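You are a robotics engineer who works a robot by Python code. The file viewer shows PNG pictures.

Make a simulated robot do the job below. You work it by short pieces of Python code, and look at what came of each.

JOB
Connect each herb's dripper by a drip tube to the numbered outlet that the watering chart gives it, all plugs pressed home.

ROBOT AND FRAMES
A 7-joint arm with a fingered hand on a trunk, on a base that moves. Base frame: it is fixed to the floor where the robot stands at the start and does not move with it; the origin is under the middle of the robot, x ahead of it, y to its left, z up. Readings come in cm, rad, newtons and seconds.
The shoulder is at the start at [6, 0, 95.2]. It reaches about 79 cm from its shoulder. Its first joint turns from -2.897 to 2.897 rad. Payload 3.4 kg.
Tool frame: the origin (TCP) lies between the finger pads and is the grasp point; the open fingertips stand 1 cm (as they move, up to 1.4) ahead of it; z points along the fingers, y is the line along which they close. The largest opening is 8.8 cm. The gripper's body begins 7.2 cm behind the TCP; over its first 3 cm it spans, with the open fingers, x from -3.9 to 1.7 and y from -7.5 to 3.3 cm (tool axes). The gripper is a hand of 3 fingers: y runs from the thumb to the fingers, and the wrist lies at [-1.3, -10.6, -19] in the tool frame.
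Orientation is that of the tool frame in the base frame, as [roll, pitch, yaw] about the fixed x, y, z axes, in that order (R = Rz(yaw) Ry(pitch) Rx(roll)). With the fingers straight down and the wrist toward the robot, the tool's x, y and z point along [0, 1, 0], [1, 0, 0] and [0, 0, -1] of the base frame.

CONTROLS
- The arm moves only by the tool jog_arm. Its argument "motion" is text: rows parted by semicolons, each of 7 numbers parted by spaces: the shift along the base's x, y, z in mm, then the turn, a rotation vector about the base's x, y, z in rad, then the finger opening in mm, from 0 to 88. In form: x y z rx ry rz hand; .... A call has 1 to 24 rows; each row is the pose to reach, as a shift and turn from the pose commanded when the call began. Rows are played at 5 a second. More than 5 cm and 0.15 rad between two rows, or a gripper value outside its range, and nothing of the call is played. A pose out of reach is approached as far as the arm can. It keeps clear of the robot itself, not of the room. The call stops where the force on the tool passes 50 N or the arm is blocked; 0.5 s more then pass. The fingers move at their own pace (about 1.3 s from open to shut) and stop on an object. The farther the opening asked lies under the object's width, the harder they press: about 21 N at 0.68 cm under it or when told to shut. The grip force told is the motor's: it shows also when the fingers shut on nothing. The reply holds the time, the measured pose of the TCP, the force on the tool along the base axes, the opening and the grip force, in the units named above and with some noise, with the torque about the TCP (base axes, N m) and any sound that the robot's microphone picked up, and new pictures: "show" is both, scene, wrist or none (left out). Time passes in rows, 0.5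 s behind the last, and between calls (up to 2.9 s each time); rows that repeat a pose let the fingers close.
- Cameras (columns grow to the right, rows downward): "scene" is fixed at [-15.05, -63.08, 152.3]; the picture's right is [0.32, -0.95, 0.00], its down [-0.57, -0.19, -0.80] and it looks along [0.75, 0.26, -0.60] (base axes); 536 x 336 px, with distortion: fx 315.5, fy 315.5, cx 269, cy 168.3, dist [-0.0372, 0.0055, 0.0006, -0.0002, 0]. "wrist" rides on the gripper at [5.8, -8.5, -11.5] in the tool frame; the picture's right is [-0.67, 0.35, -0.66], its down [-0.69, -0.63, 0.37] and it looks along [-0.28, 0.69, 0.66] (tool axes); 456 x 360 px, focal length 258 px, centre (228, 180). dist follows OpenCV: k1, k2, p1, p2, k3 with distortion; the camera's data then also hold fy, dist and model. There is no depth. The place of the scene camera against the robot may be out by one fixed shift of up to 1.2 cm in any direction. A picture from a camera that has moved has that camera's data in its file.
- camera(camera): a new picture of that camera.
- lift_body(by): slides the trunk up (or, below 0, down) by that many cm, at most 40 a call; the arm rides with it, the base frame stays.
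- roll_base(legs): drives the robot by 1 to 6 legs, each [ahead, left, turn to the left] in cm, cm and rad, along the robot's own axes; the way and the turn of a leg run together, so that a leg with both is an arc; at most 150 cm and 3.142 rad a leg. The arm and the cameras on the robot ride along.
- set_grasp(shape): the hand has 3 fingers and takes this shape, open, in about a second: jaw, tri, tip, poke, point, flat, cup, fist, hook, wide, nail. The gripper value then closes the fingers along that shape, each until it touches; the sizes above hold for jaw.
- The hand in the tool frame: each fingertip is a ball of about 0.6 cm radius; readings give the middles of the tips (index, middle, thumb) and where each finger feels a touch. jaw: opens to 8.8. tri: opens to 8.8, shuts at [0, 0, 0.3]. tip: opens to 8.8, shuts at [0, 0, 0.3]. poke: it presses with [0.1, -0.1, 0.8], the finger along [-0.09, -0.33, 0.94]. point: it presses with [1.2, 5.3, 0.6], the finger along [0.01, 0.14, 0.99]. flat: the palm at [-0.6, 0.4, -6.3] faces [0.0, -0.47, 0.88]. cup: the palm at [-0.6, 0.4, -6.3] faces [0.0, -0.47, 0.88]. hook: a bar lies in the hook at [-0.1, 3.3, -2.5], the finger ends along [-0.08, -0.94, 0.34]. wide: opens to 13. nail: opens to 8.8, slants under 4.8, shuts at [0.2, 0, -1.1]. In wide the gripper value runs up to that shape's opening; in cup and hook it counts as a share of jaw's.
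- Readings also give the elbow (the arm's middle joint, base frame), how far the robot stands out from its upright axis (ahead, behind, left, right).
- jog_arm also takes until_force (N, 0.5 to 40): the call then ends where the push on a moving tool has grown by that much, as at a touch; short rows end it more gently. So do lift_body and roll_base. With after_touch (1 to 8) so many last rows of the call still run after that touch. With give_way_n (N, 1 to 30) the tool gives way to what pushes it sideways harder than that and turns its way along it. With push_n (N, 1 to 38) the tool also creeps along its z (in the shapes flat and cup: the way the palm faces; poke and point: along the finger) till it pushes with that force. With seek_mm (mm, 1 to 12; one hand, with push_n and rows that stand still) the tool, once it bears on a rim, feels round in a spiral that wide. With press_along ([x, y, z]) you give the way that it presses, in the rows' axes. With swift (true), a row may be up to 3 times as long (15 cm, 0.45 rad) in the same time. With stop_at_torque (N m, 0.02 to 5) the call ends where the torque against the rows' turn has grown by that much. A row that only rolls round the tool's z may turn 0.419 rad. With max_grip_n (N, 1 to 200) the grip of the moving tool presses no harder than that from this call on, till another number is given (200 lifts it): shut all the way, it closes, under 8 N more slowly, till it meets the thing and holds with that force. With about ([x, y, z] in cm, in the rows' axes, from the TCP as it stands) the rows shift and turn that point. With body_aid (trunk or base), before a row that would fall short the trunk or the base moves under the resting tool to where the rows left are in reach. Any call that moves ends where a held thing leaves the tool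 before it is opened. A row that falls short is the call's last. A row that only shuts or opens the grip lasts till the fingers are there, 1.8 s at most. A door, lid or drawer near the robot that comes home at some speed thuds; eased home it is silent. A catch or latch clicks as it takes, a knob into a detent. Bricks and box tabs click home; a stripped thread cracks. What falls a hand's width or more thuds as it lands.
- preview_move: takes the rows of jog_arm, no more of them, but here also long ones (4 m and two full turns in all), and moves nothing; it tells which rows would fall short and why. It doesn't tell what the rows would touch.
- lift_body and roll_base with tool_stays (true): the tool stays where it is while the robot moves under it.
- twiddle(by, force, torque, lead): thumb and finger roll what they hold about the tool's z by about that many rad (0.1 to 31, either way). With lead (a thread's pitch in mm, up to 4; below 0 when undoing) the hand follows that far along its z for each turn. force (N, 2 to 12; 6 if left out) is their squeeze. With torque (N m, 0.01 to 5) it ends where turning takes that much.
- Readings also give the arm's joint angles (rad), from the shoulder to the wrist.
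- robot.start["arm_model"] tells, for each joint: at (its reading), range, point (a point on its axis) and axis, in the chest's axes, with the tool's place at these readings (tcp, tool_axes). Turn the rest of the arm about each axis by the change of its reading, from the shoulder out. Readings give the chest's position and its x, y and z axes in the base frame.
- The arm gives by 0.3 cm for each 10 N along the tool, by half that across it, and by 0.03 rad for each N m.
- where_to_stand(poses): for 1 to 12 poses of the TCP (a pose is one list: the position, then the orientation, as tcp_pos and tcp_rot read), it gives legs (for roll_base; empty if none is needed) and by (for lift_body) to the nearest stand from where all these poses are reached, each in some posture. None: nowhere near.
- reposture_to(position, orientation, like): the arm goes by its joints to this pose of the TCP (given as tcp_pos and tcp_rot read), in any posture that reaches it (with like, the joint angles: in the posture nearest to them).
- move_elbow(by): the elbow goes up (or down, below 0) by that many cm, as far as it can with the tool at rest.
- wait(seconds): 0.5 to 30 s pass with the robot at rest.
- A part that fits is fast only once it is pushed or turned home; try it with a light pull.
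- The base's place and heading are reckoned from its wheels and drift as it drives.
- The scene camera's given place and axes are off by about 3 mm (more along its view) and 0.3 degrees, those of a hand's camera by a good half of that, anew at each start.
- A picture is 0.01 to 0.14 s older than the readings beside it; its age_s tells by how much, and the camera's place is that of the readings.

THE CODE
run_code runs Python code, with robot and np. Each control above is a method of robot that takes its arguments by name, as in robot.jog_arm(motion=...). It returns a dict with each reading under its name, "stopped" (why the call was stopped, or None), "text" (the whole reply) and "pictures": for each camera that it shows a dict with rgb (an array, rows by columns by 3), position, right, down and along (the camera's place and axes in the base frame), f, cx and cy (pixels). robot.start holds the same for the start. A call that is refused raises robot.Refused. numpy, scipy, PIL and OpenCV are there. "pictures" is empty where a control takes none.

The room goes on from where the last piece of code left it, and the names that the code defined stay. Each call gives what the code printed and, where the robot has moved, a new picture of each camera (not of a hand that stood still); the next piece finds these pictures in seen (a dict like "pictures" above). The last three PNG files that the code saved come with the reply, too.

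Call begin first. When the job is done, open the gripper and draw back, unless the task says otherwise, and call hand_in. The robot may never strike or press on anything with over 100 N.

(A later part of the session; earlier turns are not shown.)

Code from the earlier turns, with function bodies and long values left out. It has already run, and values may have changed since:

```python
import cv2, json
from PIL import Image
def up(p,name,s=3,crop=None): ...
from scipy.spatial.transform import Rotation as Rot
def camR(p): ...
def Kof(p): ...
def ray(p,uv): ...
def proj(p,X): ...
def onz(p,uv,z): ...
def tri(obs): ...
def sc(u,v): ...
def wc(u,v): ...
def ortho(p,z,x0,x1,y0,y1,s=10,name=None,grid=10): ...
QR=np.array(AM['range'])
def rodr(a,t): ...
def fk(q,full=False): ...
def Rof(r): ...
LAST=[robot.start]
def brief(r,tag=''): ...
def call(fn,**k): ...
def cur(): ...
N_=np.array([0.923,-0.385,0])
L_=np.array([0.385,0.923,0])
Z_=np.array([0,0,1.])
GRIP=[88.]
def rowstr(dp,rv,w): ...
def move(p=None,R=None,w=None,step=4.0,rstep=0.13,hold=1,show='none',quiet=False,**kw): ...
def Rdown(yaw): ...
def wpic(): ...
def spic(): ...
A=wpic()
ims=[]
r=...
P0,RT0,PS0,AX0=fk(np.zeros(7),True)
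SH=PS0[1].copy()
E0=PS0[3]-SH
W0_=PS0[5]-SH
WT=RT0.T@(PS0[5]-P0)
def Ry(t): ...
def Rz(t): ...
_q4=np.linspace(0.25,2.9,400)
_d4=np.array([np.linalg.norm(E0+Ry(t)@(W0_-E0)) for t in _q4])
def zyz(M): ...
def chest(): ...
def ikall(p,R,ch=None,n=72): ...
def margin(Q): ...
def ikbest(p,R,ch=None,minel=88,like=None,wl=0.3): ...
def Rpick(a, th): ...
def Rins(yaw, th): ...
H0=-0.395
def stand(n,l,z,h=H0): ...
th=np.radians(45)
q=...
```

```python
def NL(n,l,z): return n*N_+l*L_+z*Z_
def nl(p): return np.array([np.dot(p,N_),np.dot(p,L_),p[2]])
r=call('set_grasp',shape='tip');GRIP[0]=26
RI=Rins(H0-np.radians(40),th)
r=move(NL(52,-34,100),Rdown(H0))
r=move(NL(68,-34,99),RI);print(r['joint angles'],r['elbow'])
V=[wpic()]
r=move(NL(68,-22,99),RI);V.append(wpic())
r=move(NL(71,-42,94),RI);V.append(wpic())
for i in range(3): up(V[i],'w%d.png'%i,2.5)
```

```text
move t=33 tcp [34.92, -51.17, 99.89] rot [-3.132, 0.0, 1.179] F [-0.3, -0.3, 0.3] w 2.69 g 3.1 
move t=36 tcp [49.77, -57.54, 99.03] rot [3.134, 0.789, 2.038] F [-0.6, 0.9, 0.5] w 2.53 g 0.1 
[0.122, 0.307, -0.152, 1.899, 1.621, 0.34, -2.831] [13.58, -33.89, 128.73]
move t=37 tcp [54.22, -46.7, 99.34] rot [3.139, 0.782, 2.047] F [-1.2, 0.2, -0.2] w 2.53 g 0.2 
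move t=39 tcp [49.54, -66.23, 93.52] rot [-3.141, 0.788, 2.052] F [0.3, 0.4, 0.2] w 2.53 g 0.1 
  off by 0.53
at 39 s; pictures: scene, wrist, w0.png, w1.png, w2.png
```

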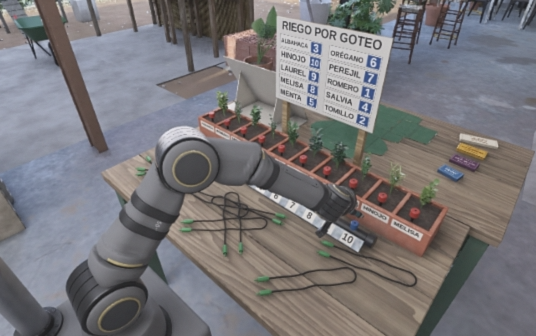

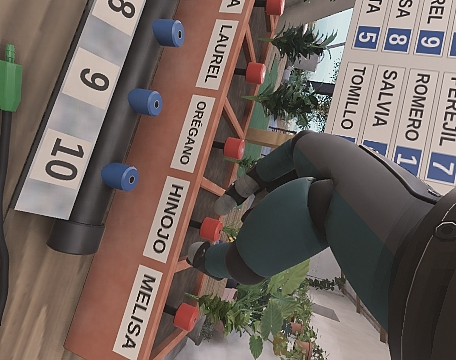

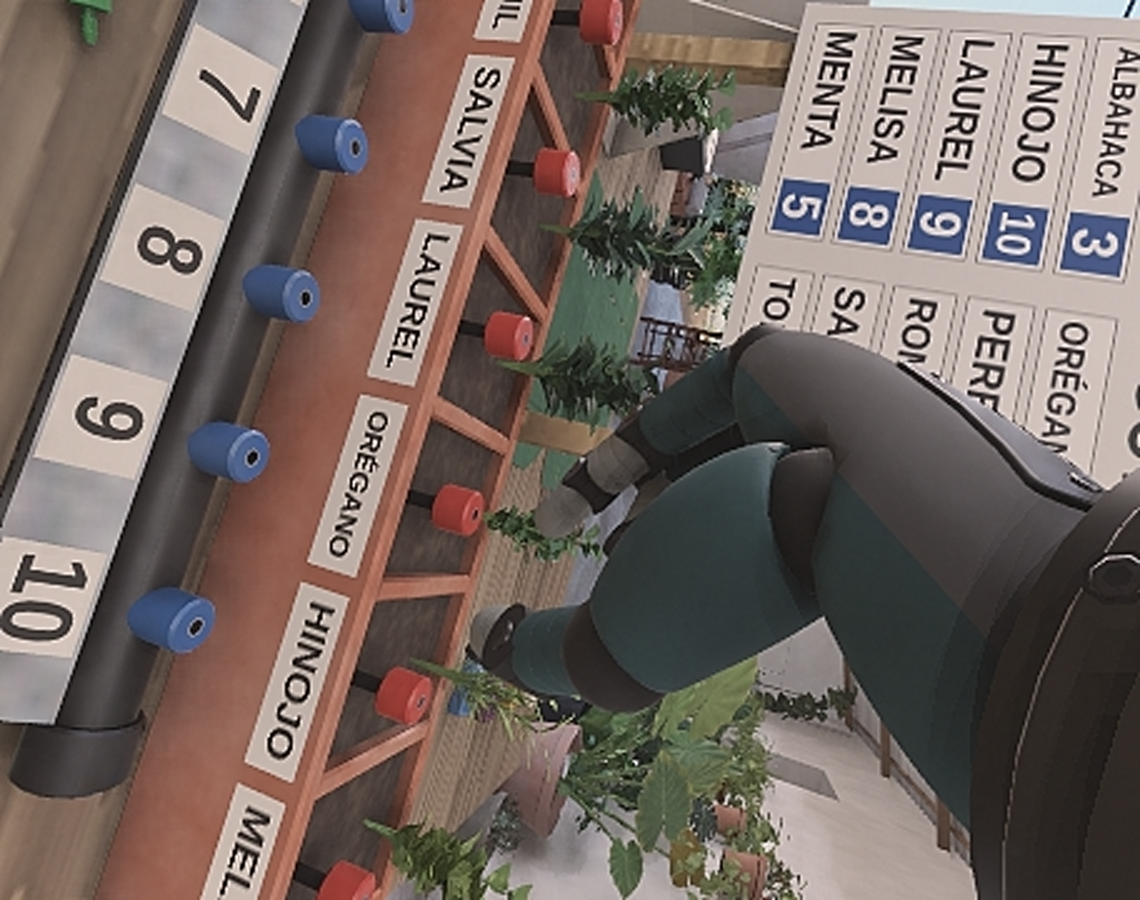

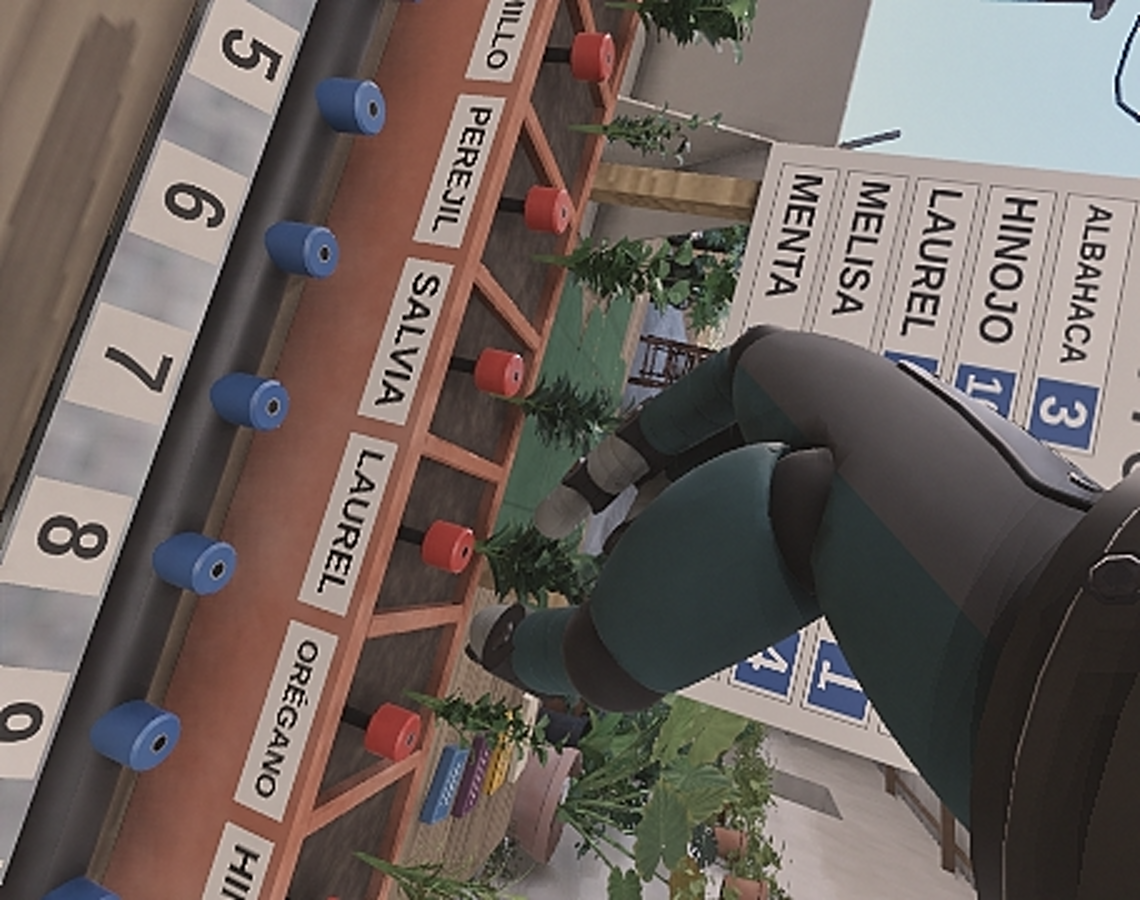

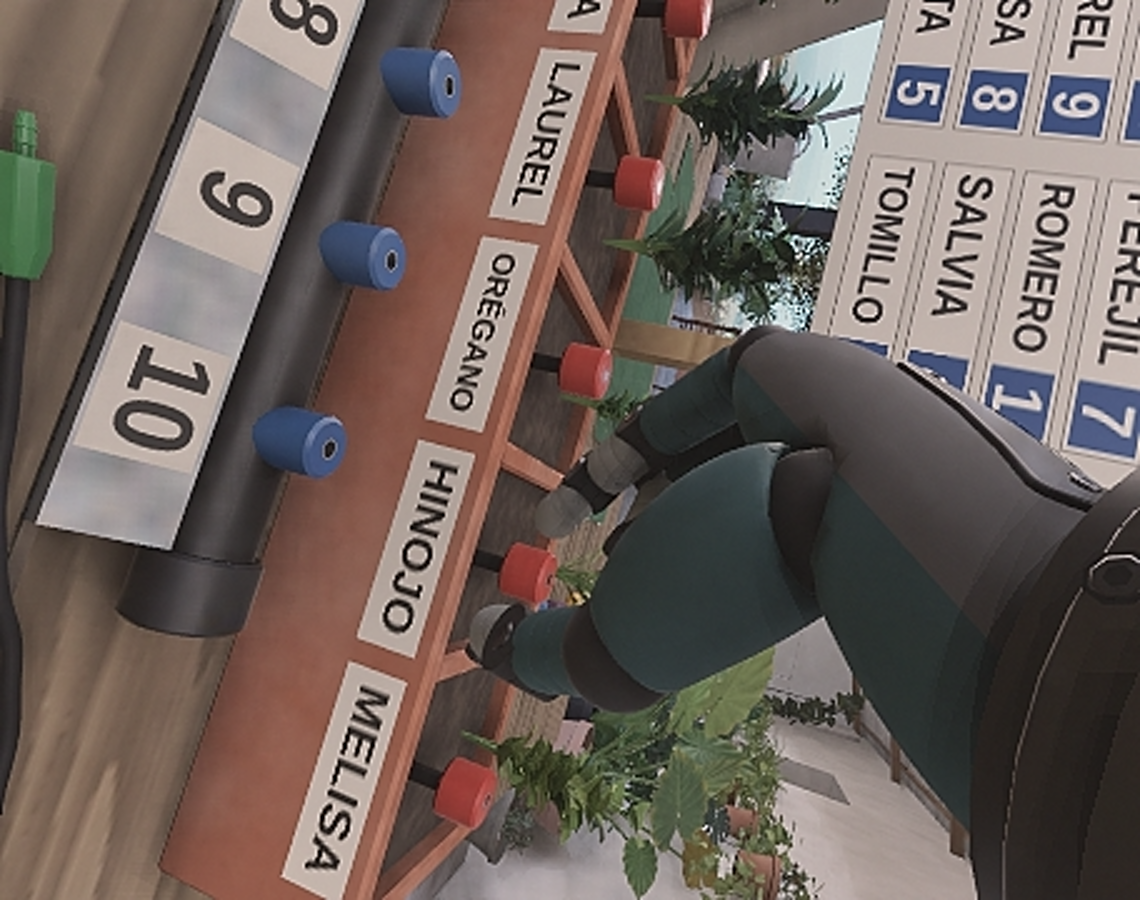

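```python
def k(u,v,s=2.5): return ((u+.5)/s-.5,(v+.5)/s-.5)
obs={'o7':[(0,355,147),(1,273,407)],'o8':[(0,305,299),(1,217,569),(2,450,86)],'o9':[(0,253,458),(1,159,743),(2,391,260)],'o10':[(0,196,627),(2,329,449)],
'd6':[(0,572,175),(1,516,376)],'d7':[(0,524,339),(1,467,550),(2,657,186)],'d8':[(0,475,516),(1,413,740),(2,603,376)],'d9':[(0,423,700),(2,549,581)]}
for n,o in obs.items():
    X,e=tri([(V[i],k(u,v)) for i,u,v in o]);print(n,nl(X),e)
for i in range(3):
    r=call('wait',seconds=0.5);brief(r)
print(NL(71,-42,94)); print(V[2]['position'],cur()[0]+cur()[1]@[5.8,-8.5,-11.5])
print(robot.camera(camera='wrist')['text'])
```

```text
o7 [ 76.36 -19.42  83.64] [0.2, 0.2]
o8 [ 76.1  -26.53  83.73] [1.2, 0.7, 0.8]
o9 [ 75.97 -33.59  83.72] [1.3, 0.7, 0.9]
o10 [ 75.36 -40.61  84.08] [0.4, 0.4]
d6 [ 86.23 -13.87  89.97] [0.1, 0.1]
d7 [ 85.88 -23.8   90.  ] [1.0, 0.9, 0.9]
d8 [ 85.72 -33.82  90.02] [1.0, 1.0, 1.4]
d9 [ 85.42 -43.66  90.09] [0.3, 0.3]
 t=39 tcp [49.54, -66.23, 93.52] rot [3.142, 0.789, 2.051] F [-1.1, 0.2, -0.2] w 2.53 g 0.1 
 t=40 tcp [49.54, -66.22, 93.53] rot [3.142, 0.789, 2.051] F [-0.5, -0.7, 0.3] w 2.53 g 0.0 
 t=40 tcp [49.55, -66.22, 93.52] rot [3.142, 0.789, 2.051] F [-0.3, -0.4, 0.0] w 2.53 g 0.2 
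[ 49.36 -66.1   94.  ]
[ 36.38 -59.41  97.4 ] [ 36.36 -59.28  97.51]
taken
at 40 s; pictures: scene, wrist
```

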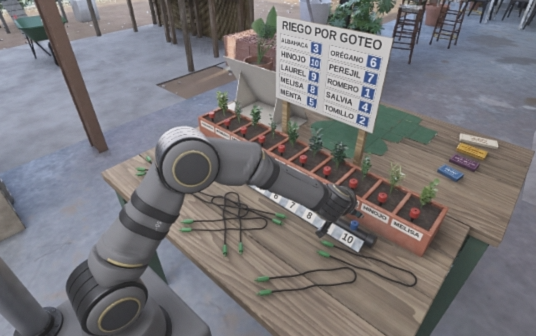

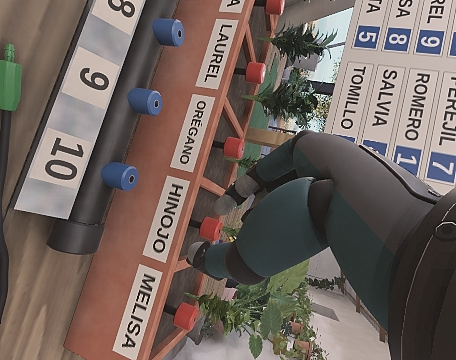

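```python
a=np.array([-0.45,0.89,0])
RP=Rpick(a,th)
r=move(NL(58,-36,95),RI)
print(robot.preview_move(motion=rowstr(np.array([31,-48,88])-cur()[0],Rot.from_matrix(RP@cur()[1].T).as_rotvec(),26))['text'])
r=move([33,-48,90],RP);print(r['joint angles'],r['elbow'])
U=[wpic()]
r=move([30,-48,83.5],RP);print(r['joint angles'],r['elbow'])
U.append(wpic())
for i in range(2): up(U[i],'w%d.png'%i,2.5)
```

```text
move t=42 tcp [39.57, -55.69, 94.86] rot [3.14, 0.783, 2.049] F [0.7, 0.3, 0.0] w 2.53 g 0.0 
every row is in reach
fingertips at the last pose, as now bent (base frame): [[32.5, -46.8, 88.1], [32.2, -50.9, 90.6], [29.2, -48.5, 88.2]]
move t=45 tcp [33.02, -47.83, 90.2] rot [-3.138, -0.789, 2.041] F [-0.2, 0.0, 0.0] w 2.53 g 0.2 
[-0.016, 0.953, -0.812, 1.571, 1.197, 1.868, -1.705] [23.91, -38.69, 118.43]
move t=46 tcp [29.98, -48.03, 83.77] rot [3.136, -0.782, 2.042] F [-0.2, 0.3, 0.1] w 2.53 g 0.0 
[0.122, 1.031, -0.661, 1.611, 1.143, 1.728, -1.848] [23.57, -41.72, 116.34]
at 46 s; pictures: scene, wrist, w0.png, w1.png
```

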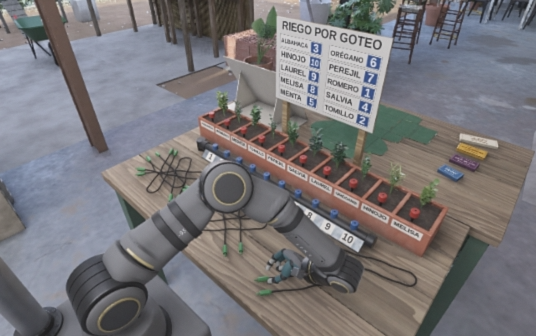

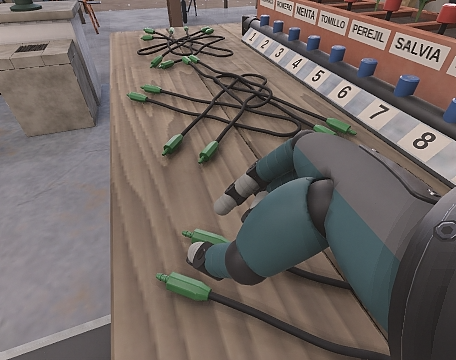

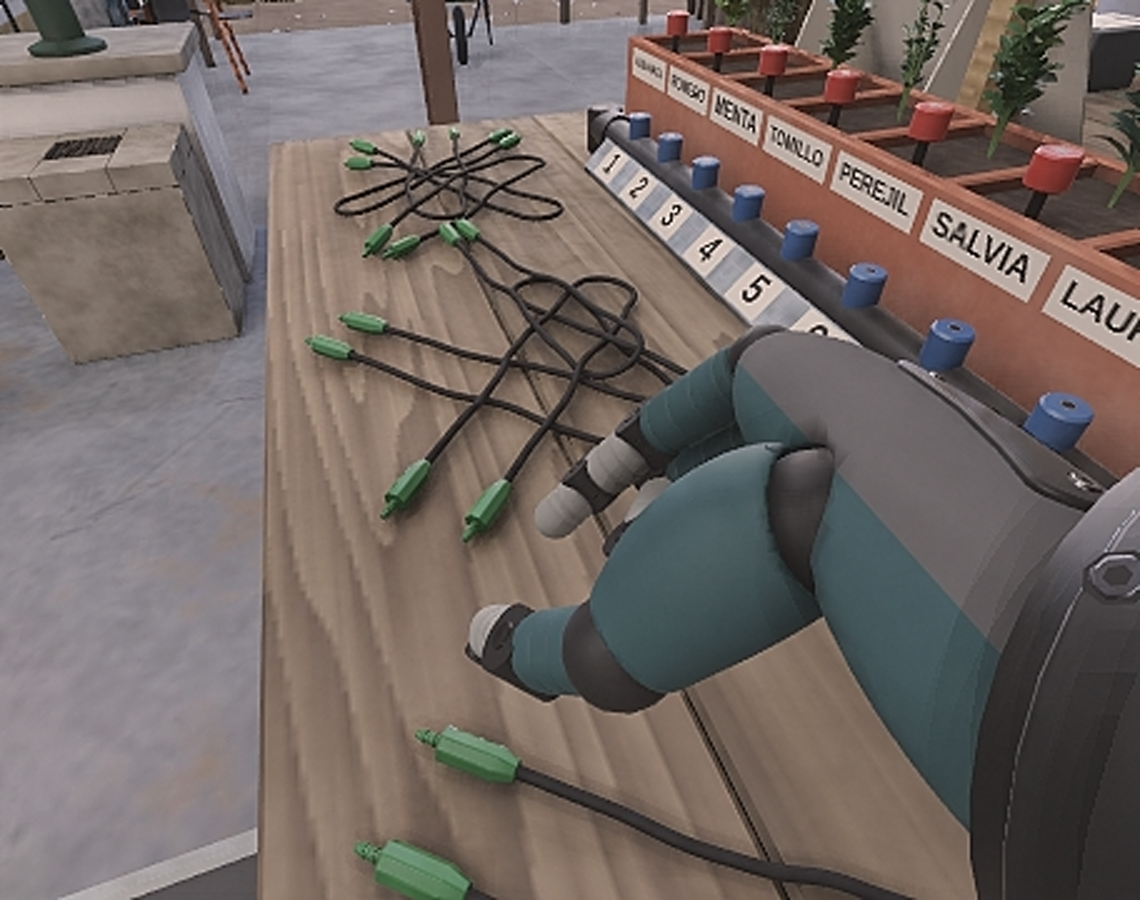

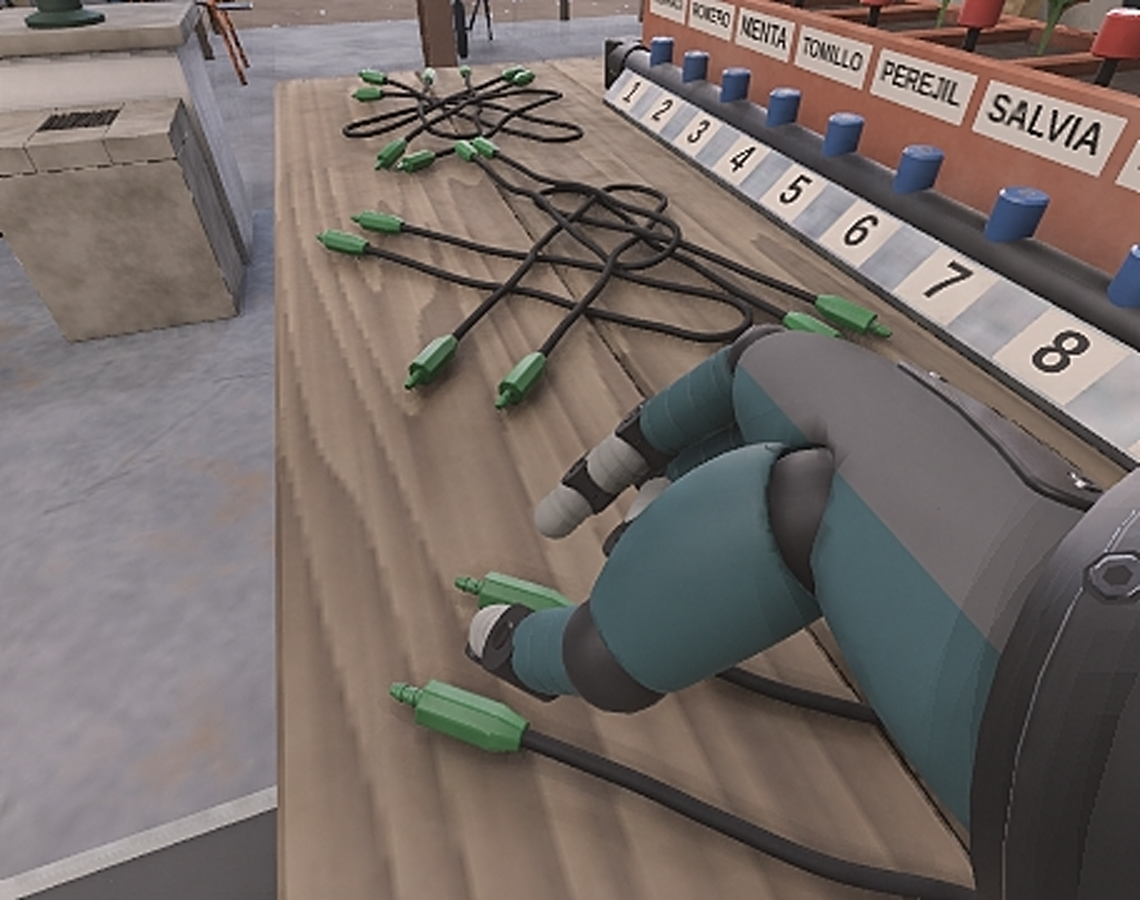

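```python
print(tri([(U[0],k(417,736)),(U[1],k(456,582))]))
print(tri([(U[0],k(357,850)),(U[1],k(391,690))]))
print(tri([(U[0],k(384,517)),(U[1],k(407,388))]))
print(tri([(U[0],k(427,463)),(U[1],k(453,339))]))
r=move([33,-41,82],RP,w=20)
r=move(cur()[0]-[0,0,5],RP,step=0.25,until_force=2.5,hold=0)
print(r['text'])
p,R=cur()
print([p+R@np.array(f) for f in r['fingertips']])
r=move(cur()[0]+[0,0,4],RP,w=26)
```

```text
(array([ 30.22, -43.02,  77.93]), [0.4, 0.5])
(array([ 26.61, -44.85,  77.79]), [0.3, 0.3])
(array([ 35.26, -31.78,  77.45]), [0.1, 0.0])
(array([ 38.95, -30.38,  77.96]), [0.2, 0.2])
move t=47 tcp [33.02, -40.83, 81.68] rot [-3.137, -0.782, 2.037] F [0.6, 0.4, 0.7] w 1.97 g 0.1 
move t=50 tcp [33.1, -40.81, 79.02] rot [-3.136, -0.791, 2.035] F [0.5, 0.3, 1.2] w 2.07 g 0.1 STOP:stopped in row 14: the force on the tool changed by as much as was asked; the commanded pose now lies on the row's line, as far along as the tool got
time_s: 50.3
tcp_pos: [33.1, -40.81, 79.02]
tcp_rot: [-3.136, -0.791, 2.035]
wrist_force: [0.5, 0.3, 1.2]
moment: [0.01, 0.0, 0.01]
width: 2.07
grip_force: 0.1
shape: tip
fingertips: [[0.0, 1.65, 0.26], [-0.7, -0.32, -3.9], [-0.03, -1.63, 0.15]]
touch: [[-0.45, 1.66, 0.89], -, [-0.46, -1.77, 0.86]]
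joint angles: [0.01, 1.044, -0.536, 1.745, 1.241, 1.538, -1.857]
elbow: [25.61, -39.26, 115.9]
joints allow a turn about the tool's z of: [3.491, -1.396]
trunk travel left (down, up): [-52.4, 6.6]
robot x, y, heading: [-1.99, -25.94, -0.394]
stands out: [46.0, 27.9, 27.1, 27.5]
chest position: [-1.46, -25.9, 104.99]
chest axes: [[0.9239, -0.3825, 0.0002], [0.3825, 0.9239, -0.0004], [0.0, 0.0004, 1.0]]
stopped in row 14: the force on the tool changed by as much as was asked; the commanded pose now lies on the row's line, as far along as the tool got
[array([ 34.49, -39.9 ,  78.83]), array([ 34.3 , -43.86,  81.27]), array([ 31.61, -41.47,  78.9 ])]
move t=51 tcp [32.95, -40.82, 82.73] rot [3.137, -0.78, 2.042] F [-0.7, 0.1, -0.2] w 2.68 g 0.0
at 51 s; pictures: scene, wrist
```

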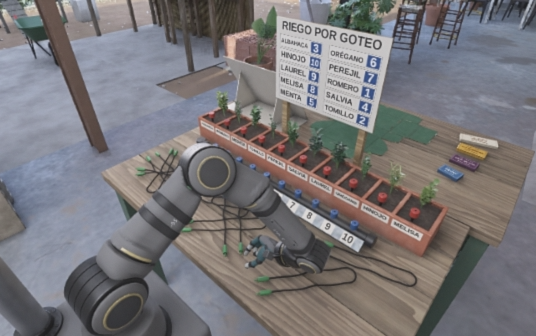

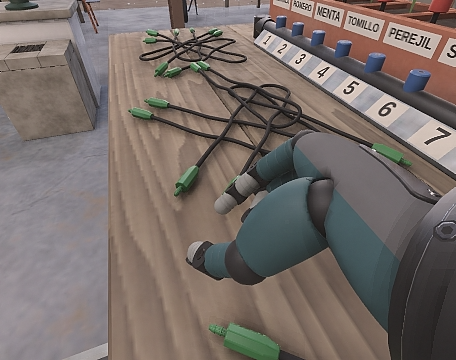

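```python
ZT=78.07
CAL=list(V)+list(U)+[wpic()]
def Rgen(yaw,tilt): return Rz(H0+np.radians(yaw))@Rdown(0)@Ry(np.radians(tilt))
r=move(NL(50,-28,92),RP,quiet=True);CAL.append(wpic())
for (n,l,z,yaw,tilt) in [(58,-26,92,10,25),(58,-22,90,10,0),(56,-16,94,-15,0),(62,-18,88,10,-15),(64,-25,92,30,-25),(66,-16,92,40,-45),(70,-24,90,50,-45),(78,-25,98,50,-45),(64,-30,96,60,-20),(60,-26,90,50,10),(64,-28,97,20,10)]:
    R=Rgen(yaw,tilt);p=NL(n,l,z)
    m,q,d=ikbest(p,R)
    if m<0.15: print('skip',n,l,z,m);continue
    r=move(p,R,quiet=True,hold=2);CAL.append(wpic());print(r['joint angles'])
Image.fromarray(np.vstack([np.hstack([c['rgb'] for c in CAL[6+i*4:10+i*4]]) for i in range((len(CAL)-6)//4)])).save('w.png')
```

```text
[-0.325, 0.478, -0.759, 1.988, 1.429, 0.942, -1.356]
[-0.723, 0.335, -0.806, 2.155, 1.323, 0.332, -1.346]
[-1.595, 0.674, -1.497, 2.159, 0.876, 0.436, -0.122]
[-0.96, 0.578, -0.852, 1.988, 0.85, 0.157, -0.733]
[-0.113, 0.34, -0.127, 1.99, 0.7, 0.063, -1.342]
[-0.602, 0.454, -0.325, 1.993, 0.859, -0.288, -1.534]
[0.187, 0.541, 0.211, 1.916, -0.14, -0.274, -1.051]
[0.246, 0.654, 0.323, 1.436, -0.208, 0.117, -1.035]
[1.11, 0.63, 1.04, 1.73, 0.037, 0.572, -1.496]
[0.929, 0.78, 0.864, 1.651, 0.119, 0.773, -1.166]
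[0.864, 0.538, 0.754, 1.655, 0.22, 0.621, -0.714]
at 71 s; pictures: scene, wrist, w.png
```

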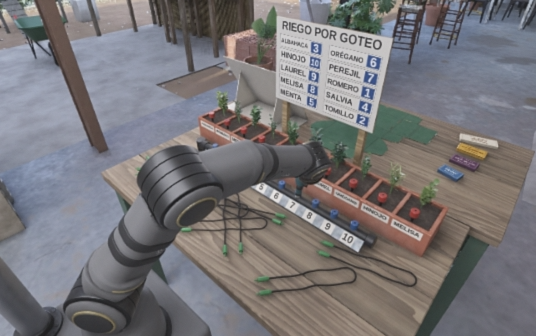

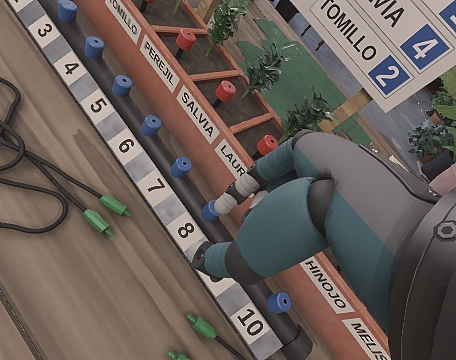

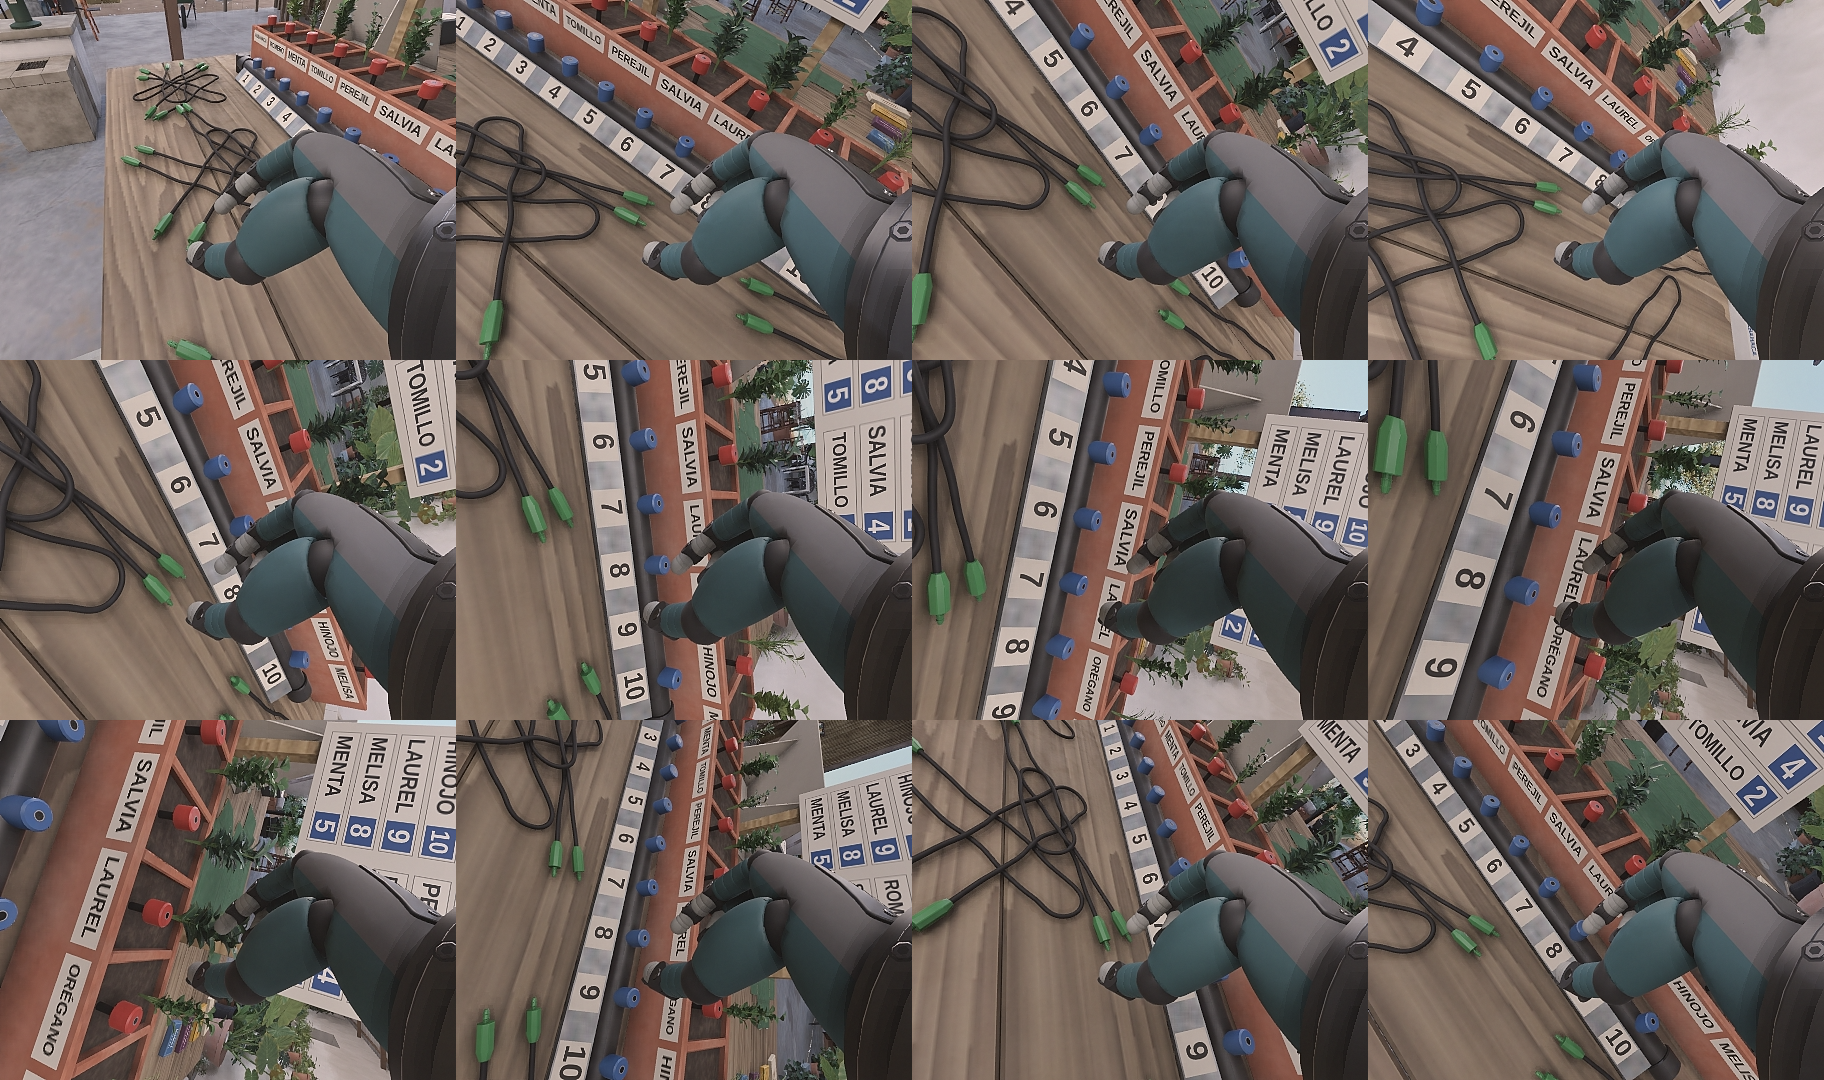

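```python
from scipy.optimize import least_squares
from scipy.sparse import lil_matrix
HM=np.full((360,456),255,np.uint8)
cv2.fillPoly(HM,[np.array([[180,240],[205,200],[250,155],[295,122],[340,128],[456,185],[456,360],[375,360],[320,255],[255,292],[215,285],[180,265]])],0)
sift=cv2.SIFT_create(contrastThreshold=0.02)
def feats(c):
    g=cv2.cvtColor(c['rgb'],cv2.COLOR_RGB2GRAY);g2=cv2.resize(g,None,fx=2,fy=2,interpolation=cv2.INTER_CUBIC)
    kp,de=sift.detectAndCompute(g2,cv2.resize(HM,None,fx=2,fy=2))
    return (np.array([x.pt for x in kp])-0.25+.5)/2-.5,de
FT=[feats(c) for c in CAL]
def dirs(c,uv):
    v=np.c_[(uv[:,0]-c['cx'])/c['f'],(uv[:,1]-c['cy'])/c['f'],np.ones(len(uv))]@camR(c);return v/np.linalg.norm(v,axis=1)[:,None]
par={}
def find(x):
    while par.setdefault(x,x)!=x: x=par[x]
    return x
bf=cv2.BFMatcher()
for i in range(len(CAL)):
  for j in range(i):
    ms=[m for m,n in bf.knnMatch(FT[i][1],FT[j][1],k=2) if m.distance<0.72*n.distance]
    if not ms: continue
    a_=np.array([m.queryIdx for m in ms]);b_=np.array([m.trainIdx for m in ms])
    da=dirs(CAL[i],FT[i][0][a_]);db=dirs(CAL[j],FT[j][0][b_]);t=CAL[i]['position']-CAL[j]['position']
    nn=np.cross(t,da);nn/=np.linalg.norm(nn,axis=1)[:,None]
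    ok=np.abs((nn*db).sum(1))*258<5
    for x,y in zip(a_[ok],b_[ok]): par[find((i,x))]=find((j,y))
tr={}
for x in list(par): tr.setdefault(find(x),[]).append(x)
TR=[]
for t in tr.values():
    if len(t)<3 or len(set(i for i,_ in t))<len(t): continue
    X,e=tri([(CAL[i],FT[i][0][x]) for i,x in t])
    if max(e)<5 and 8<np.linalg.norm(X-CAL[t[0][0]]['position'])<120: TR.append((X,t))
print(len(TR),np.bincount([i for _,t in TR for i,_ in t]))
ci=np.array([i for _,t in TR for i,_ in t]);pi=np.array([n for n,(_,t) in enumerate(TR) for _ in t]);uvs=np.array([FT[i][0][x] for _,t in TR for i,x in t])
CP=np.array([c['position'] for c in CAL]);CR=np.array([camR(c) for c in CAL]);nc=len(CAL)
def runBA(sp,sr,intr):
    def res(x):
        g=x[:10];pv=x[10:10+6*nc].reshape(nc,6);X=x[10+6*nc:].reshape(-1,3)
        c=np.einsum('nij,nj->ni',CR[ci],X[pi]-CP[ci])-g[:3]-pv[ci,:3]
        c=Rot.from_rotvec(g[3:6]+pv[ci,3:]).apply(c)
        xy=c[:,:2]/c[:,2:];r2=(xy**2).sum(1)[:,None]
        u=xy*(1+g[9]*r2)*(258.1+g[6])+[228+g[7],180+g[8]]
        return np.r_[((u-uvs)/0.4).ravel(),(pv/[sp,sp,sp,sr,sr,sr]).ravel(),g/np.r_[.3,.3,.3,.006,.006,.006,intr]]
    x0=np.r_[np.zeros(10+6*nc),np.array([X for X,_ in TR]).ravel()]
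    Sp=lil_matrix((2*len(ci)+6*nc+10,len(x0)),dtype=int)
    for n in range(len(ci)):
        Sp[2*n:2*n+2,:10]=1;Sp[2*n:2*n+2,10+6*ci[n]:16+6*ci[n]]=1;Sp[2*n:2*n+2,10+6*nc+3*pi[n]:13+6*nc+3*pi[n]]=1
    for n in range(6*nc): Sp[2*len(ci)+n,10+n]=1
    for n in range(10): Sp[2*len(ci)+6*nc+n,n]=1
    s=least_squares(res,x0,jac_sparsity=Sp,loss='soft_l1',x_scale='jac',max_nfev=60,tr_options=dict(atol=1e-10,btol=1e-10))
    e=s.fun[:2*len(ci)]*0.4
    print('cost',s.cost,'med',np.median(np.abs(e)),'g',np.round(s.x[:10],4).tolist())
    pv=s.x[10:10+6*nc].reshape(nc,6);print('pv sd',np.round(pv.std(0),4).tolist())
    return s
print('init',np.median([e for X,t in TR for e in tri([(CAL[i],FT[i][0][x]) for i,x in t])[1]]))
s1=runBA(0.002,0.0001,[4,2,2,0.03]);s2=runBA(0.08,0.003,[4,2,2,0.03])
```

```text
1172 [343 323 176 327 241 244 328 257 243 171 211 252 291 301 280 358 273 273]
init 0.7
cost 2877.456401573952 med 0.10820187581097684 g [0.1701, -0.0418, -0.3816, 0.0034, 0.0024, 0.0036, -0.6063, -0.3242, -0.3321, -0.0003]
pv sd [0.0297, 0.008, 0.03, 0.0013, 0.0012, 0.0009]
cost 2007.403040496448 med 0.09134326006758897 g [0.1301, -0.0529, -0.2982, 0.0033, 0.0024, 0.003, -0.4504, -0.5036, -0.2386, -0.0003]
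pv sd [0.0534, 0.0552, 0.0599, 0.0015, 0.0015, 0.0013]
at 71 s; pictures: none, as the robot has not moved
```

```python
s2=runBA(0.07,0.002,[.01,.01,.01,0.0001])
X=s2.x[10+6*nc:].reshape(-1,3);Xn=np.array([nl(x) for x in X])
m=(Xn[:,0]>38)&(Xn[:,0]<68)&(Xn[:,2]<79.5)&(Xn[:,2]>76)
print(np.sort(Xn[m,2]).round(2))
print(s2.x[10:10+6*nc].reshape(nc,6)*[1,1,1,100,100,100])
G=s2.x[:6].copy()
def fix(c,extra=np.zeros(6)):
    c=dict(c)
    if c.get('fixed'): return c
    R=camR(c);g=G+extra
    c['position']=c['position']+R.T@g[:3];R=Rot.from_rotvec(g[3:]).as_matrix()@R
    c['right'],c['down'],c['along']=R;c['fixed']=True;return c
PV=s2.x[10:10+6*nc].reshape(nc,6)
CF=[fix(c,PV[i]) for i,c in enumerate(CAL)]
print(tri([(CF[3],k(417,736)),(CF[4],k(456,582))]))
print(tri([(CF[3],k(357,850)),(CF[4],k(391,690))]))
print(tri([(CF[3],k(384,517)),(CF[4],k(407,388))]))
for n,o in obs.items():
    X,e=tri([(CF[i],k(u,v)) for i,u,v in o]);print(n,nl(X),e)
```

```text
cost 2019.4422676579093 med 0.0918490907905607 g [0.1709, -0.0341, -0.358, 0.0037, 0.001, 0.0034, -0.0002, -0.0011, -0.0006, 0.0]
pv sd [0.0512, 0.0547, 0.058, 0.0015, 0.0015, 0.0013]
[76.11 76.67 77.08 77.22 77.33 77.38 77.44 77.47 77.49 77.49 77.51 77.52 77.59 77.59 77.64 77.64 77.64 77.64 77.66 77.73 77.74 77.74 77.75 77.76
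 77.76 77.77 77.77 77.77 77.77 77.78 77.78 77.79 77.8  77.83 77.83 77.83 77.84 77.84 77.84 77.85 77.85 77.85 77.86 77.86 77.86 77.87 77.88 77.88
 77.88 77.89 77.89 77.89 77.89 77.89 77.89 77.9  77.9  77.9  77.9  77.9  77.9  77.91 77.91 77.91 77.92 77.93 77.93 77.93 77.93 77.93 77.93 77.94
 77.94 77.94 77.94 77.94 77.94 77.95 77.95 77.95 77.95 77.96 77.96 77.96 77.96 77.96 77.97 77.97 77.97 77.97 77.97 77.98 77.98 77.99 77.99 77.99
 77.99 77.99 77.99 78.   78.   78.01 78.01 78.01 78.01 78.01 78.05 78.05 78.06 78.06 78.06 78.06 78.06 78.06 78.06 78.07 78.08 78.08 78.1  78.13
 78.14 78.14 78.14 78.14 78.16 78.17 78.17 78.17 78.18 78.18 78.19 78.19 78.2  78.24 78.24 78.24 78.24 78.24 78.24 78.25 78.25 78.26 78.26 78.27
 78.27 78.28 78.29 78.29 78.3  78.3  78.3  78.3  78.31 78.32 78.32 78.33 78.33 78.35 78.35 78.36 78.37 78.37 78.38 78.39 78.41 78.42 78.43 78.43
 78.43 78.43 78.43 78.45 78.46 78.5  78.52 78.52 78.52 78.53 78.55 78.55 78.56 78.56 78.57 78.61 78.61 78.61 78.61 78.62 78.64 78.65 78.66 78.67
 78.67 78.69 78.7  78.71 78.72 78.72 78.73 78.73 78.74 78.74 78.75 78.75 78.76 78.76 78.76 78.76 78.77 78.79 78.79 78.8  78.82 78.82 78.83 78.83
 78.83 78.84 78.86 78.86 78.87 78.87 78.87 78.87 78.88 78.9  78.91 78.93 78.93 78.99 79.   79.   79.01 79.02 79.04 79.05 79.05 79.05 79.05 79.07
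 79.1  79.1  79.13 79.13 79.16 79.18 79.19 79.2  79.21 79.22 79.22 79.24 79.26 79.31 79.32 79.34 79.48]
[[ 0.04 -0.05  0.09 -0.14  0.03 -0.07]
 [-0.03  0.07 -0.01  0.07  0.02  0.11]
 [ 0.1   0.06 -0.08  0.01  0.09 -0.11]
 [ 0.02  0.04 -0.    0.17 -0.19  0.26]
 [ 0.02 -0.03  0.04 -0.12 -0.12 -0.29]
 [-0.14 -0.1   0.02  0.11 -0.2   0.  ]
 [ 0.08  0.06 -0.05  0.07  0.04 -0.05]
 [ 0.02 -0.08 -0.14  0.15  0.24  0.03]
 [-0.01  0.03 -0.01  0.08  0.2   0.04]
 [-0.03 -0.   -0.05 -0.19 -0.02 -0.01]
 [ 0.05 -0.02  0.01 -0.04  0.08  0.  ]
 [-0.04  0.05 -0.02  0.06 -0.08  0.2 ]
 [ 0.   -0.05  0.09 -0.08 -0.01 -0.04]
 [-0.04 -0.02  0.04  0.01 -0.06 -0.13]
 [-0.02  0.01 -0.07 -0.07  0.18 -0.06]
 [-0.05 -0.09  0.03  0.42 -0.4   0.2 ]
 [-0.01  0.01  0.05 -0.13  0.05  0.09]
 [ 0.03  0.07 -0.01 -0.21 -0.   -0.08]]
(array([ 30.02, -43.81,  78.78]), [0.2, 0.3])
(array([ 26.52, -45.68,  78.83]), [0.5, 0.6])
(array([ 34.88, -32.94,  78.27]), [0.3, 0.3])
o7 [ 75.73 -19.66  84.18] [0.1, 0.1]
o8 [ 75.66 -26.68  84.13] [0.4, 0.5, 0.4]
o9 [ 75.51 -33.69  84.14] [0.5, 0.2, 0.3]
o10 [ 75.41 -40.71  84.13] [0.1, 0.1]
d6 [ 85.48 -14.18  90.37] [0.2, 0.2]
d7 [ 85.41 -23.96  90.33] [0.5, 0.8, 0.4]
d8 [ 85.22 -33.92  90.39] [0.1, 1.0, 1.1]
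d9 [ 85.51 -43.8   90.28] [0.2, 0.3]
at 71 s; pictures: none, as the robot has not moved
```

```python
ZT=78.0
def wpic():
    r=robot.camera(camera='wrist');p=fix(r['pictures']['wrist']);p['tcp']=cur();return p
def green(rgb):
    f=rgb.astype(float);g=(f[...,1]-np.maximum(f[...,0],f[...,2]*1.0))/(f[...,1]+20)
    return g
def pj(c,X):
    q=(np.atleast_2d(X)-c['position'])@camR(c).T
    return q[:,:2]/q[:,2:]*c['f']+[c['cx'],c['cy']]
# plug model: s=0 at the shoulder, + toward the tip
PM=dict(Lt=1.2,rt=0.28,rb=0.72,Lb=2.5,Lk=0.8,rk=0.42)
def plug_polys(c,o,a,roll=None,pm=None):
    pm=pm or PM
    u=np.cross(a,Z_ if abs(a[2])<0.8 else L_);u/=np.linalg.norm(u);v=np.cross(a,u)
    def ring(s,r,n,ph=0):
        t=np.arange(n)*2*np.pi/n+ph;return o+s*a+r*(np.outer(np.cos(t),u)+np.outer(np.sin(t),v))
    n,ph,kf=(16,0,0.955) if roll is None else (6,roll,1)
    body=np.vstack([ring(0,pm['rb']*kf,n,ph),ring(-pm['Lb'],pm['rb']*kf,n,ph),ring(-pm['Lb']-pm['Lk'],pm['rk']*kf,n,ph)])
    tip=np.vstack([ring(0,pm['rt'],12),ring(pm['Lt']-0.3,pm['rt'],12),ring(pm['Lt'],pm['rt']*0.7,12)])
    return [cv2.convexHull(pj(c,x).astype(np.float32))[:,0] for x in (body,tip)]
def cover(polys,U_,V_,soft=0.5):
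    best=None
    for P in polys:
        P=P.astype(float);e=np.roll(P,-1,0)-P;ln=np.linalg.norm(e,axis=1);ok=ln>1e-6;P=P[ok];e=e[ok]/ln[ok,None]
        nn=np.c_[e[:,1],-e[:,0]]
        if ((P.mean(0)-P)*nn).sum()>0: nn=-nn
        d=((U_[...,None]-P[:,0])*nn[:,0]+(V_[...,None]-P[:,1])*nn[:,1]).max(-1)
        best=d if best is None else np.minimum(best,d)
    return 1/(1+np.exp(np.clip(best/soft,-30,30)))
def gmask(c): return np.clip((green(c['rgb'])+0.02)/0.2,0,1)
def roi(c,polys,m=7):
    P=np.vstack(polys);x0,y0=np.maximum(P.min(0)-m,0).astype(int);x1,y1=np.minimum(P.max(0)+m,[456,360]).astype(int)
    U_,V_=np.meshgrid(np.arange(x0,x1),np.arange(y0,y1));keep=cover(polys,U_,V_,m/2.)>0.1
    return U_[keep],V_[keep]
def adir(yaw,pit): return np.array([np.cos(yaw)*np.cos(pit),np.sin(yaw)*np.cos(pit),np.sin(pit)])
def blobs(c,z=78.65,minA=40):
    m=(gmask(c)>0.5).astype(np.uint8);n,lab,st,ce=cv2.connectedComponentsWithStats(m);out=[]
    for i in range(1,n):
        if st[i,4]<minA: continue
        vv,uu=np.nonzero(lab==i);d=dirs(c,np.c_[uu,vv].astype(float))
        if d[:,2].max()>-0.1: continue
        P=c['position']+d*((z-c['position'][2])/d[:,2])[:,None];mu=P.mean(0)
        if not(33<mu@N_<76): continue
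        w,e=np.linalg.eigh(np.cov(P[:,:2].T));a=np.r_[e[:,1],0];s=(P-mu)@a
        if (s**3).mean()<0: a=-a
        out.append(dict(c=mu,a=a,len=np.ptp(s),A=st[i,4],uv=ce[i]))
    return out
for i in (13,4,12,17):
    for b in blobs(CF[i]): print(i,b)
up(np.hstack([CF[13]['rgb'][20:160,0:110],CF[4]['rgb'][220:360,140:250]]),'w.png',6)
```

```text
13 {'c': array([ 52.2 , -43.29,  78.65]), 'a': array([-0.2 , -0.98, -0.  ]), 'len': np.float64(4.204774130638299), 'A': np.int32(1850), 'uv': array([21.72, 90.08])}
13 {'c': array([ 55.01, -43.56,  78.65]), 'a': array([-0.02, -1.  , -0.  ]), 'len': np.float64(4.129684359769882), 'A': np.int32(1219), 'uv': array([67.49, 98.6 ])}
4 {'c': array([75.73,  9.19, 78.65]), 'a': array([0.54, 0.84, 0.  ]), 'len': np.float64(6.249853770953672), 'A': np.int32(51), 'uv': array([206.69,  30.35])}
4 {'c': array([59.58, 13.97, 78.65]), 'a': array([0.48, 0.88, 0.  ]), 'len': np.float64(4.417916385261718), 'A': np.int32(44), 'uv': array([147.25,  37.3 ])}
4 {'c': array([56.95, -8.1 , 78.65]), 'a': array([0.57, 0.82, 0.  ]), 'len': np.float64(5.95509722703661), 'A': np.int32(100), 'uv': array([189.31,  59.15])}
4 {'c': array([51.14, -4.42, 78.65]), 'a': array([0.69, 0.73, 0.  ]), 'len': np.float64(6.939126116024852), 'A': np.int32(77), 'uv': array([155.83,  61.22])}
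4 {'c': array([51.62, -7.52, 78.65]), 'a': array([-0.83, -0.56,  0.  ]), 'len': np.float64(4.261657509665182), 'A': np.int32(67), 'uv': array([166.03,  64.3 ])}
4 {'c': array([ 43.22, -16.15,  78.65]), 'a': array([-0.11,  0.99,  0.  ]), 'len': np.float64(4.166600219791047), 'A': np.int32(115), 'uv': array([151.17,  88.59])}
4 {'c': array([ 39.96, -17.4 ,  78.65]), 'a': array([-0.1,  1. ,  0. ]), 'len': np.float64(4.511859660580489), 'A': np.int32(122), 'uv': array([136.98,  96.7 ])}
4 {'c': array([ 55.  , -43.59,  78.65]), 'a': array([-0.25, -0.97, -0.  ]), 'len': np.float64(4.5797962225610815), 'A': np.int32(256), 'uv': array([339.02, 125.7 ])}
4 {'c': array([ 52.59, -42.66,  78.65]), 'a': array([ 0.16, -0.99, -0.  ]), 'len': np.float64(2.998331700271251), 'A': np.int32(125), 'uv': array([322.54, 129.5 ])}
4 {'c': array([ 36.62, -32.41,  78.65]), 'a': array([ 0.88,  0.47, -0.  ]), 'len': np.float64(4.331917613395926), 'A': np.int32(188), 'uv': array([172.4 , 144.58])}
4 {'c': array([ 38.78, -36.42,  78.65]), 'a': array([ 0.9 ,  0.43, -0.  ]), 'len': np.float64(4.289317719622641), 'A': np.int32(212), 'uv': array([207.97, 151.79])}
4 {'c': array([ 31.12, -45.29,  78.65]), 'a': array([ 0.57, -0.82, -0.  ]), 'len': np.float64(3.875967115384793), 'A': np.int32(379), 'uv': array([204.45, 236.94])}
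4 {'c': array([ 27.61, -47.57,  78.65]), 'a': array([-0.45,  0.89,  0.  ]), 'len': np.float64(4.131394127832414), 'A': np.int32(880), 'uv': array([185.54, 286.03])}
12 {'c': array([ 55.01, -43.61,  78.65]), 'a': array([ 0.06, -1.  , -0.  ]), 'len': np.float64(4.0434649839742285), 'A': np.int32(655), 'uv': array([ 62.63, 218.27])}
12 {'c': array([ 52.2 , -43.3 ,  78.65]), 'a': array([-0.14, -0.99, -0.  ]), 'len': np.float64(4.263229195992158), 'A': np.int32(979), 'uv': array([ 26.26, 234.95])}
17 {'c': array([ 54.97, -43.59,  78.65]), 'a': array([-0., -1., -0.]), 'len': np.float64(4.154908492035408), 'A': np.int32(324), 'uv': array([114.22, 205.1 ])}
17 {'c': array([ 52.17, -43.31,  78.65]), 'a': array([-0.2 , -0.98, -0.  ]), 'len': np.float64(4.235878629861507), 'A': np.int32(367), 'uv': array([ 96.75, 221.51])}
17 {'c': array([ 48.32, -60.02,  78.65]), 'a': array([0.09, 1.  , 0.  ]), 'len': np.float64(4.357831059788893), 'A': np.int32(350), 'uv': array([202.29, 326.77])}
17 {'c': array([ 44.7 , -58.49,  78.65]), 'a': array([ 0.2 , -0.98, -0.  ]), 'len': np.float64(2.5437872693335826), 'A': np.int32(120), 'uv': array([177.28, 355.78])}
at 71 s; pictures: w.png
```

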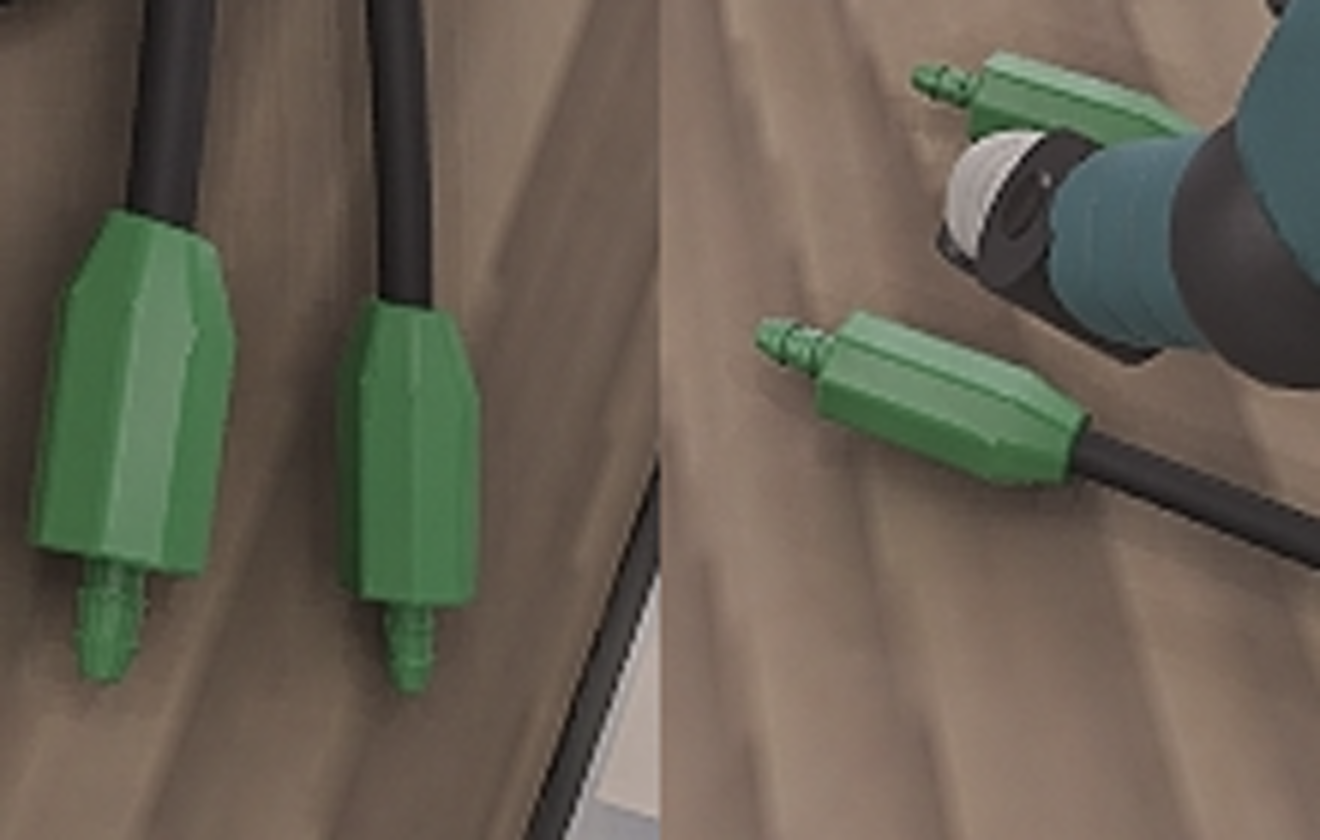

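```python
views=[CF[i] for i in (13,12,17,11,10,8)]
keys=['Lt','rt','rb','Lb','Lk','rk']
init=[(np.array([55.0,-45.0,78.7]),-1.55),(np.array([52.0,-44.7,78.7]),-1.74)]
GM=[gmask(c) for c in views]
def model(x,c):
    pm=dict(zip(keys,x[:6]));out=[]
    for j in range(2):
        y=x[6+5*j:11+5*j];out+=plug_polys(c,y[:3],adir(y[3],y[4]),pm=pm)
    return out
x=np.r_[[PM[k_] for k_ in keys],init[0][0],init[0][1],0,init[1][0],init[1][1],0]
for soft in (1.0,0.4):
    ROI=[roi(c,model(x,c)) for c in views]
    def res(x): return np.concatenate([cover(model(x,c),u,v,soft)-g[v,u] for c,(u,v),g in zip(views,ROI,GM)])
    s=least_squares(res,x,diff_step=None,x_scale=0.1,max_nfev=30,jac='3-point');x=s.x;print(s.cost,np.round(x,3).tolist())
PM=dict(zip(keys,x[:6]));print(PM)
def draw(c,polys,crop=None,s=5):
    im=cv2.resize(c['rgb'],None,fx=s,fy=s,interpolation=cv2.INTER_CUBIC)
    for P in polys: cv2.polylines(im,[np.round((np.array(P)+.5)*s-.5).astype(np.int32)],True,(255,255,0),1)
    if crop: im=im[crop[1]*s:crop[3]*s,crop[0]*s:crop[2]*s]
    return im
Image.fromarray(draw(views[0],model(x,views[0]),(0,30,110,160),6)).save('w.png')
```

```text
161.69665351429538 [1.098, 0.229, 0.669, 2.215, 0.779, 0.399, 55.074, -44.794, 78.544, -1.467, -0.153, 52.016, -44.497, 78.583, -1.709, -0.086]
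49.88461198231083 [1.116, 0.227, 0.671, 2.205, 0.796, 0.403, 55.068, -44.797, 78.551, -1.477, -0.142, 52.012, -44.499, 78.587, -1.717, -0.075]
{'Lt': np.float64(1.1159671868311694), 'rt': np.float64(0.22709894277340276), 'rb': np.float64(0.6705361622942269), 'Lb': np.float64(2.2050511792705216), 'Lk': np.float64(0.7956961142461026), 'rk': np.float64(0.4030275387757309)}
at 71 s; pictures: w.png
```

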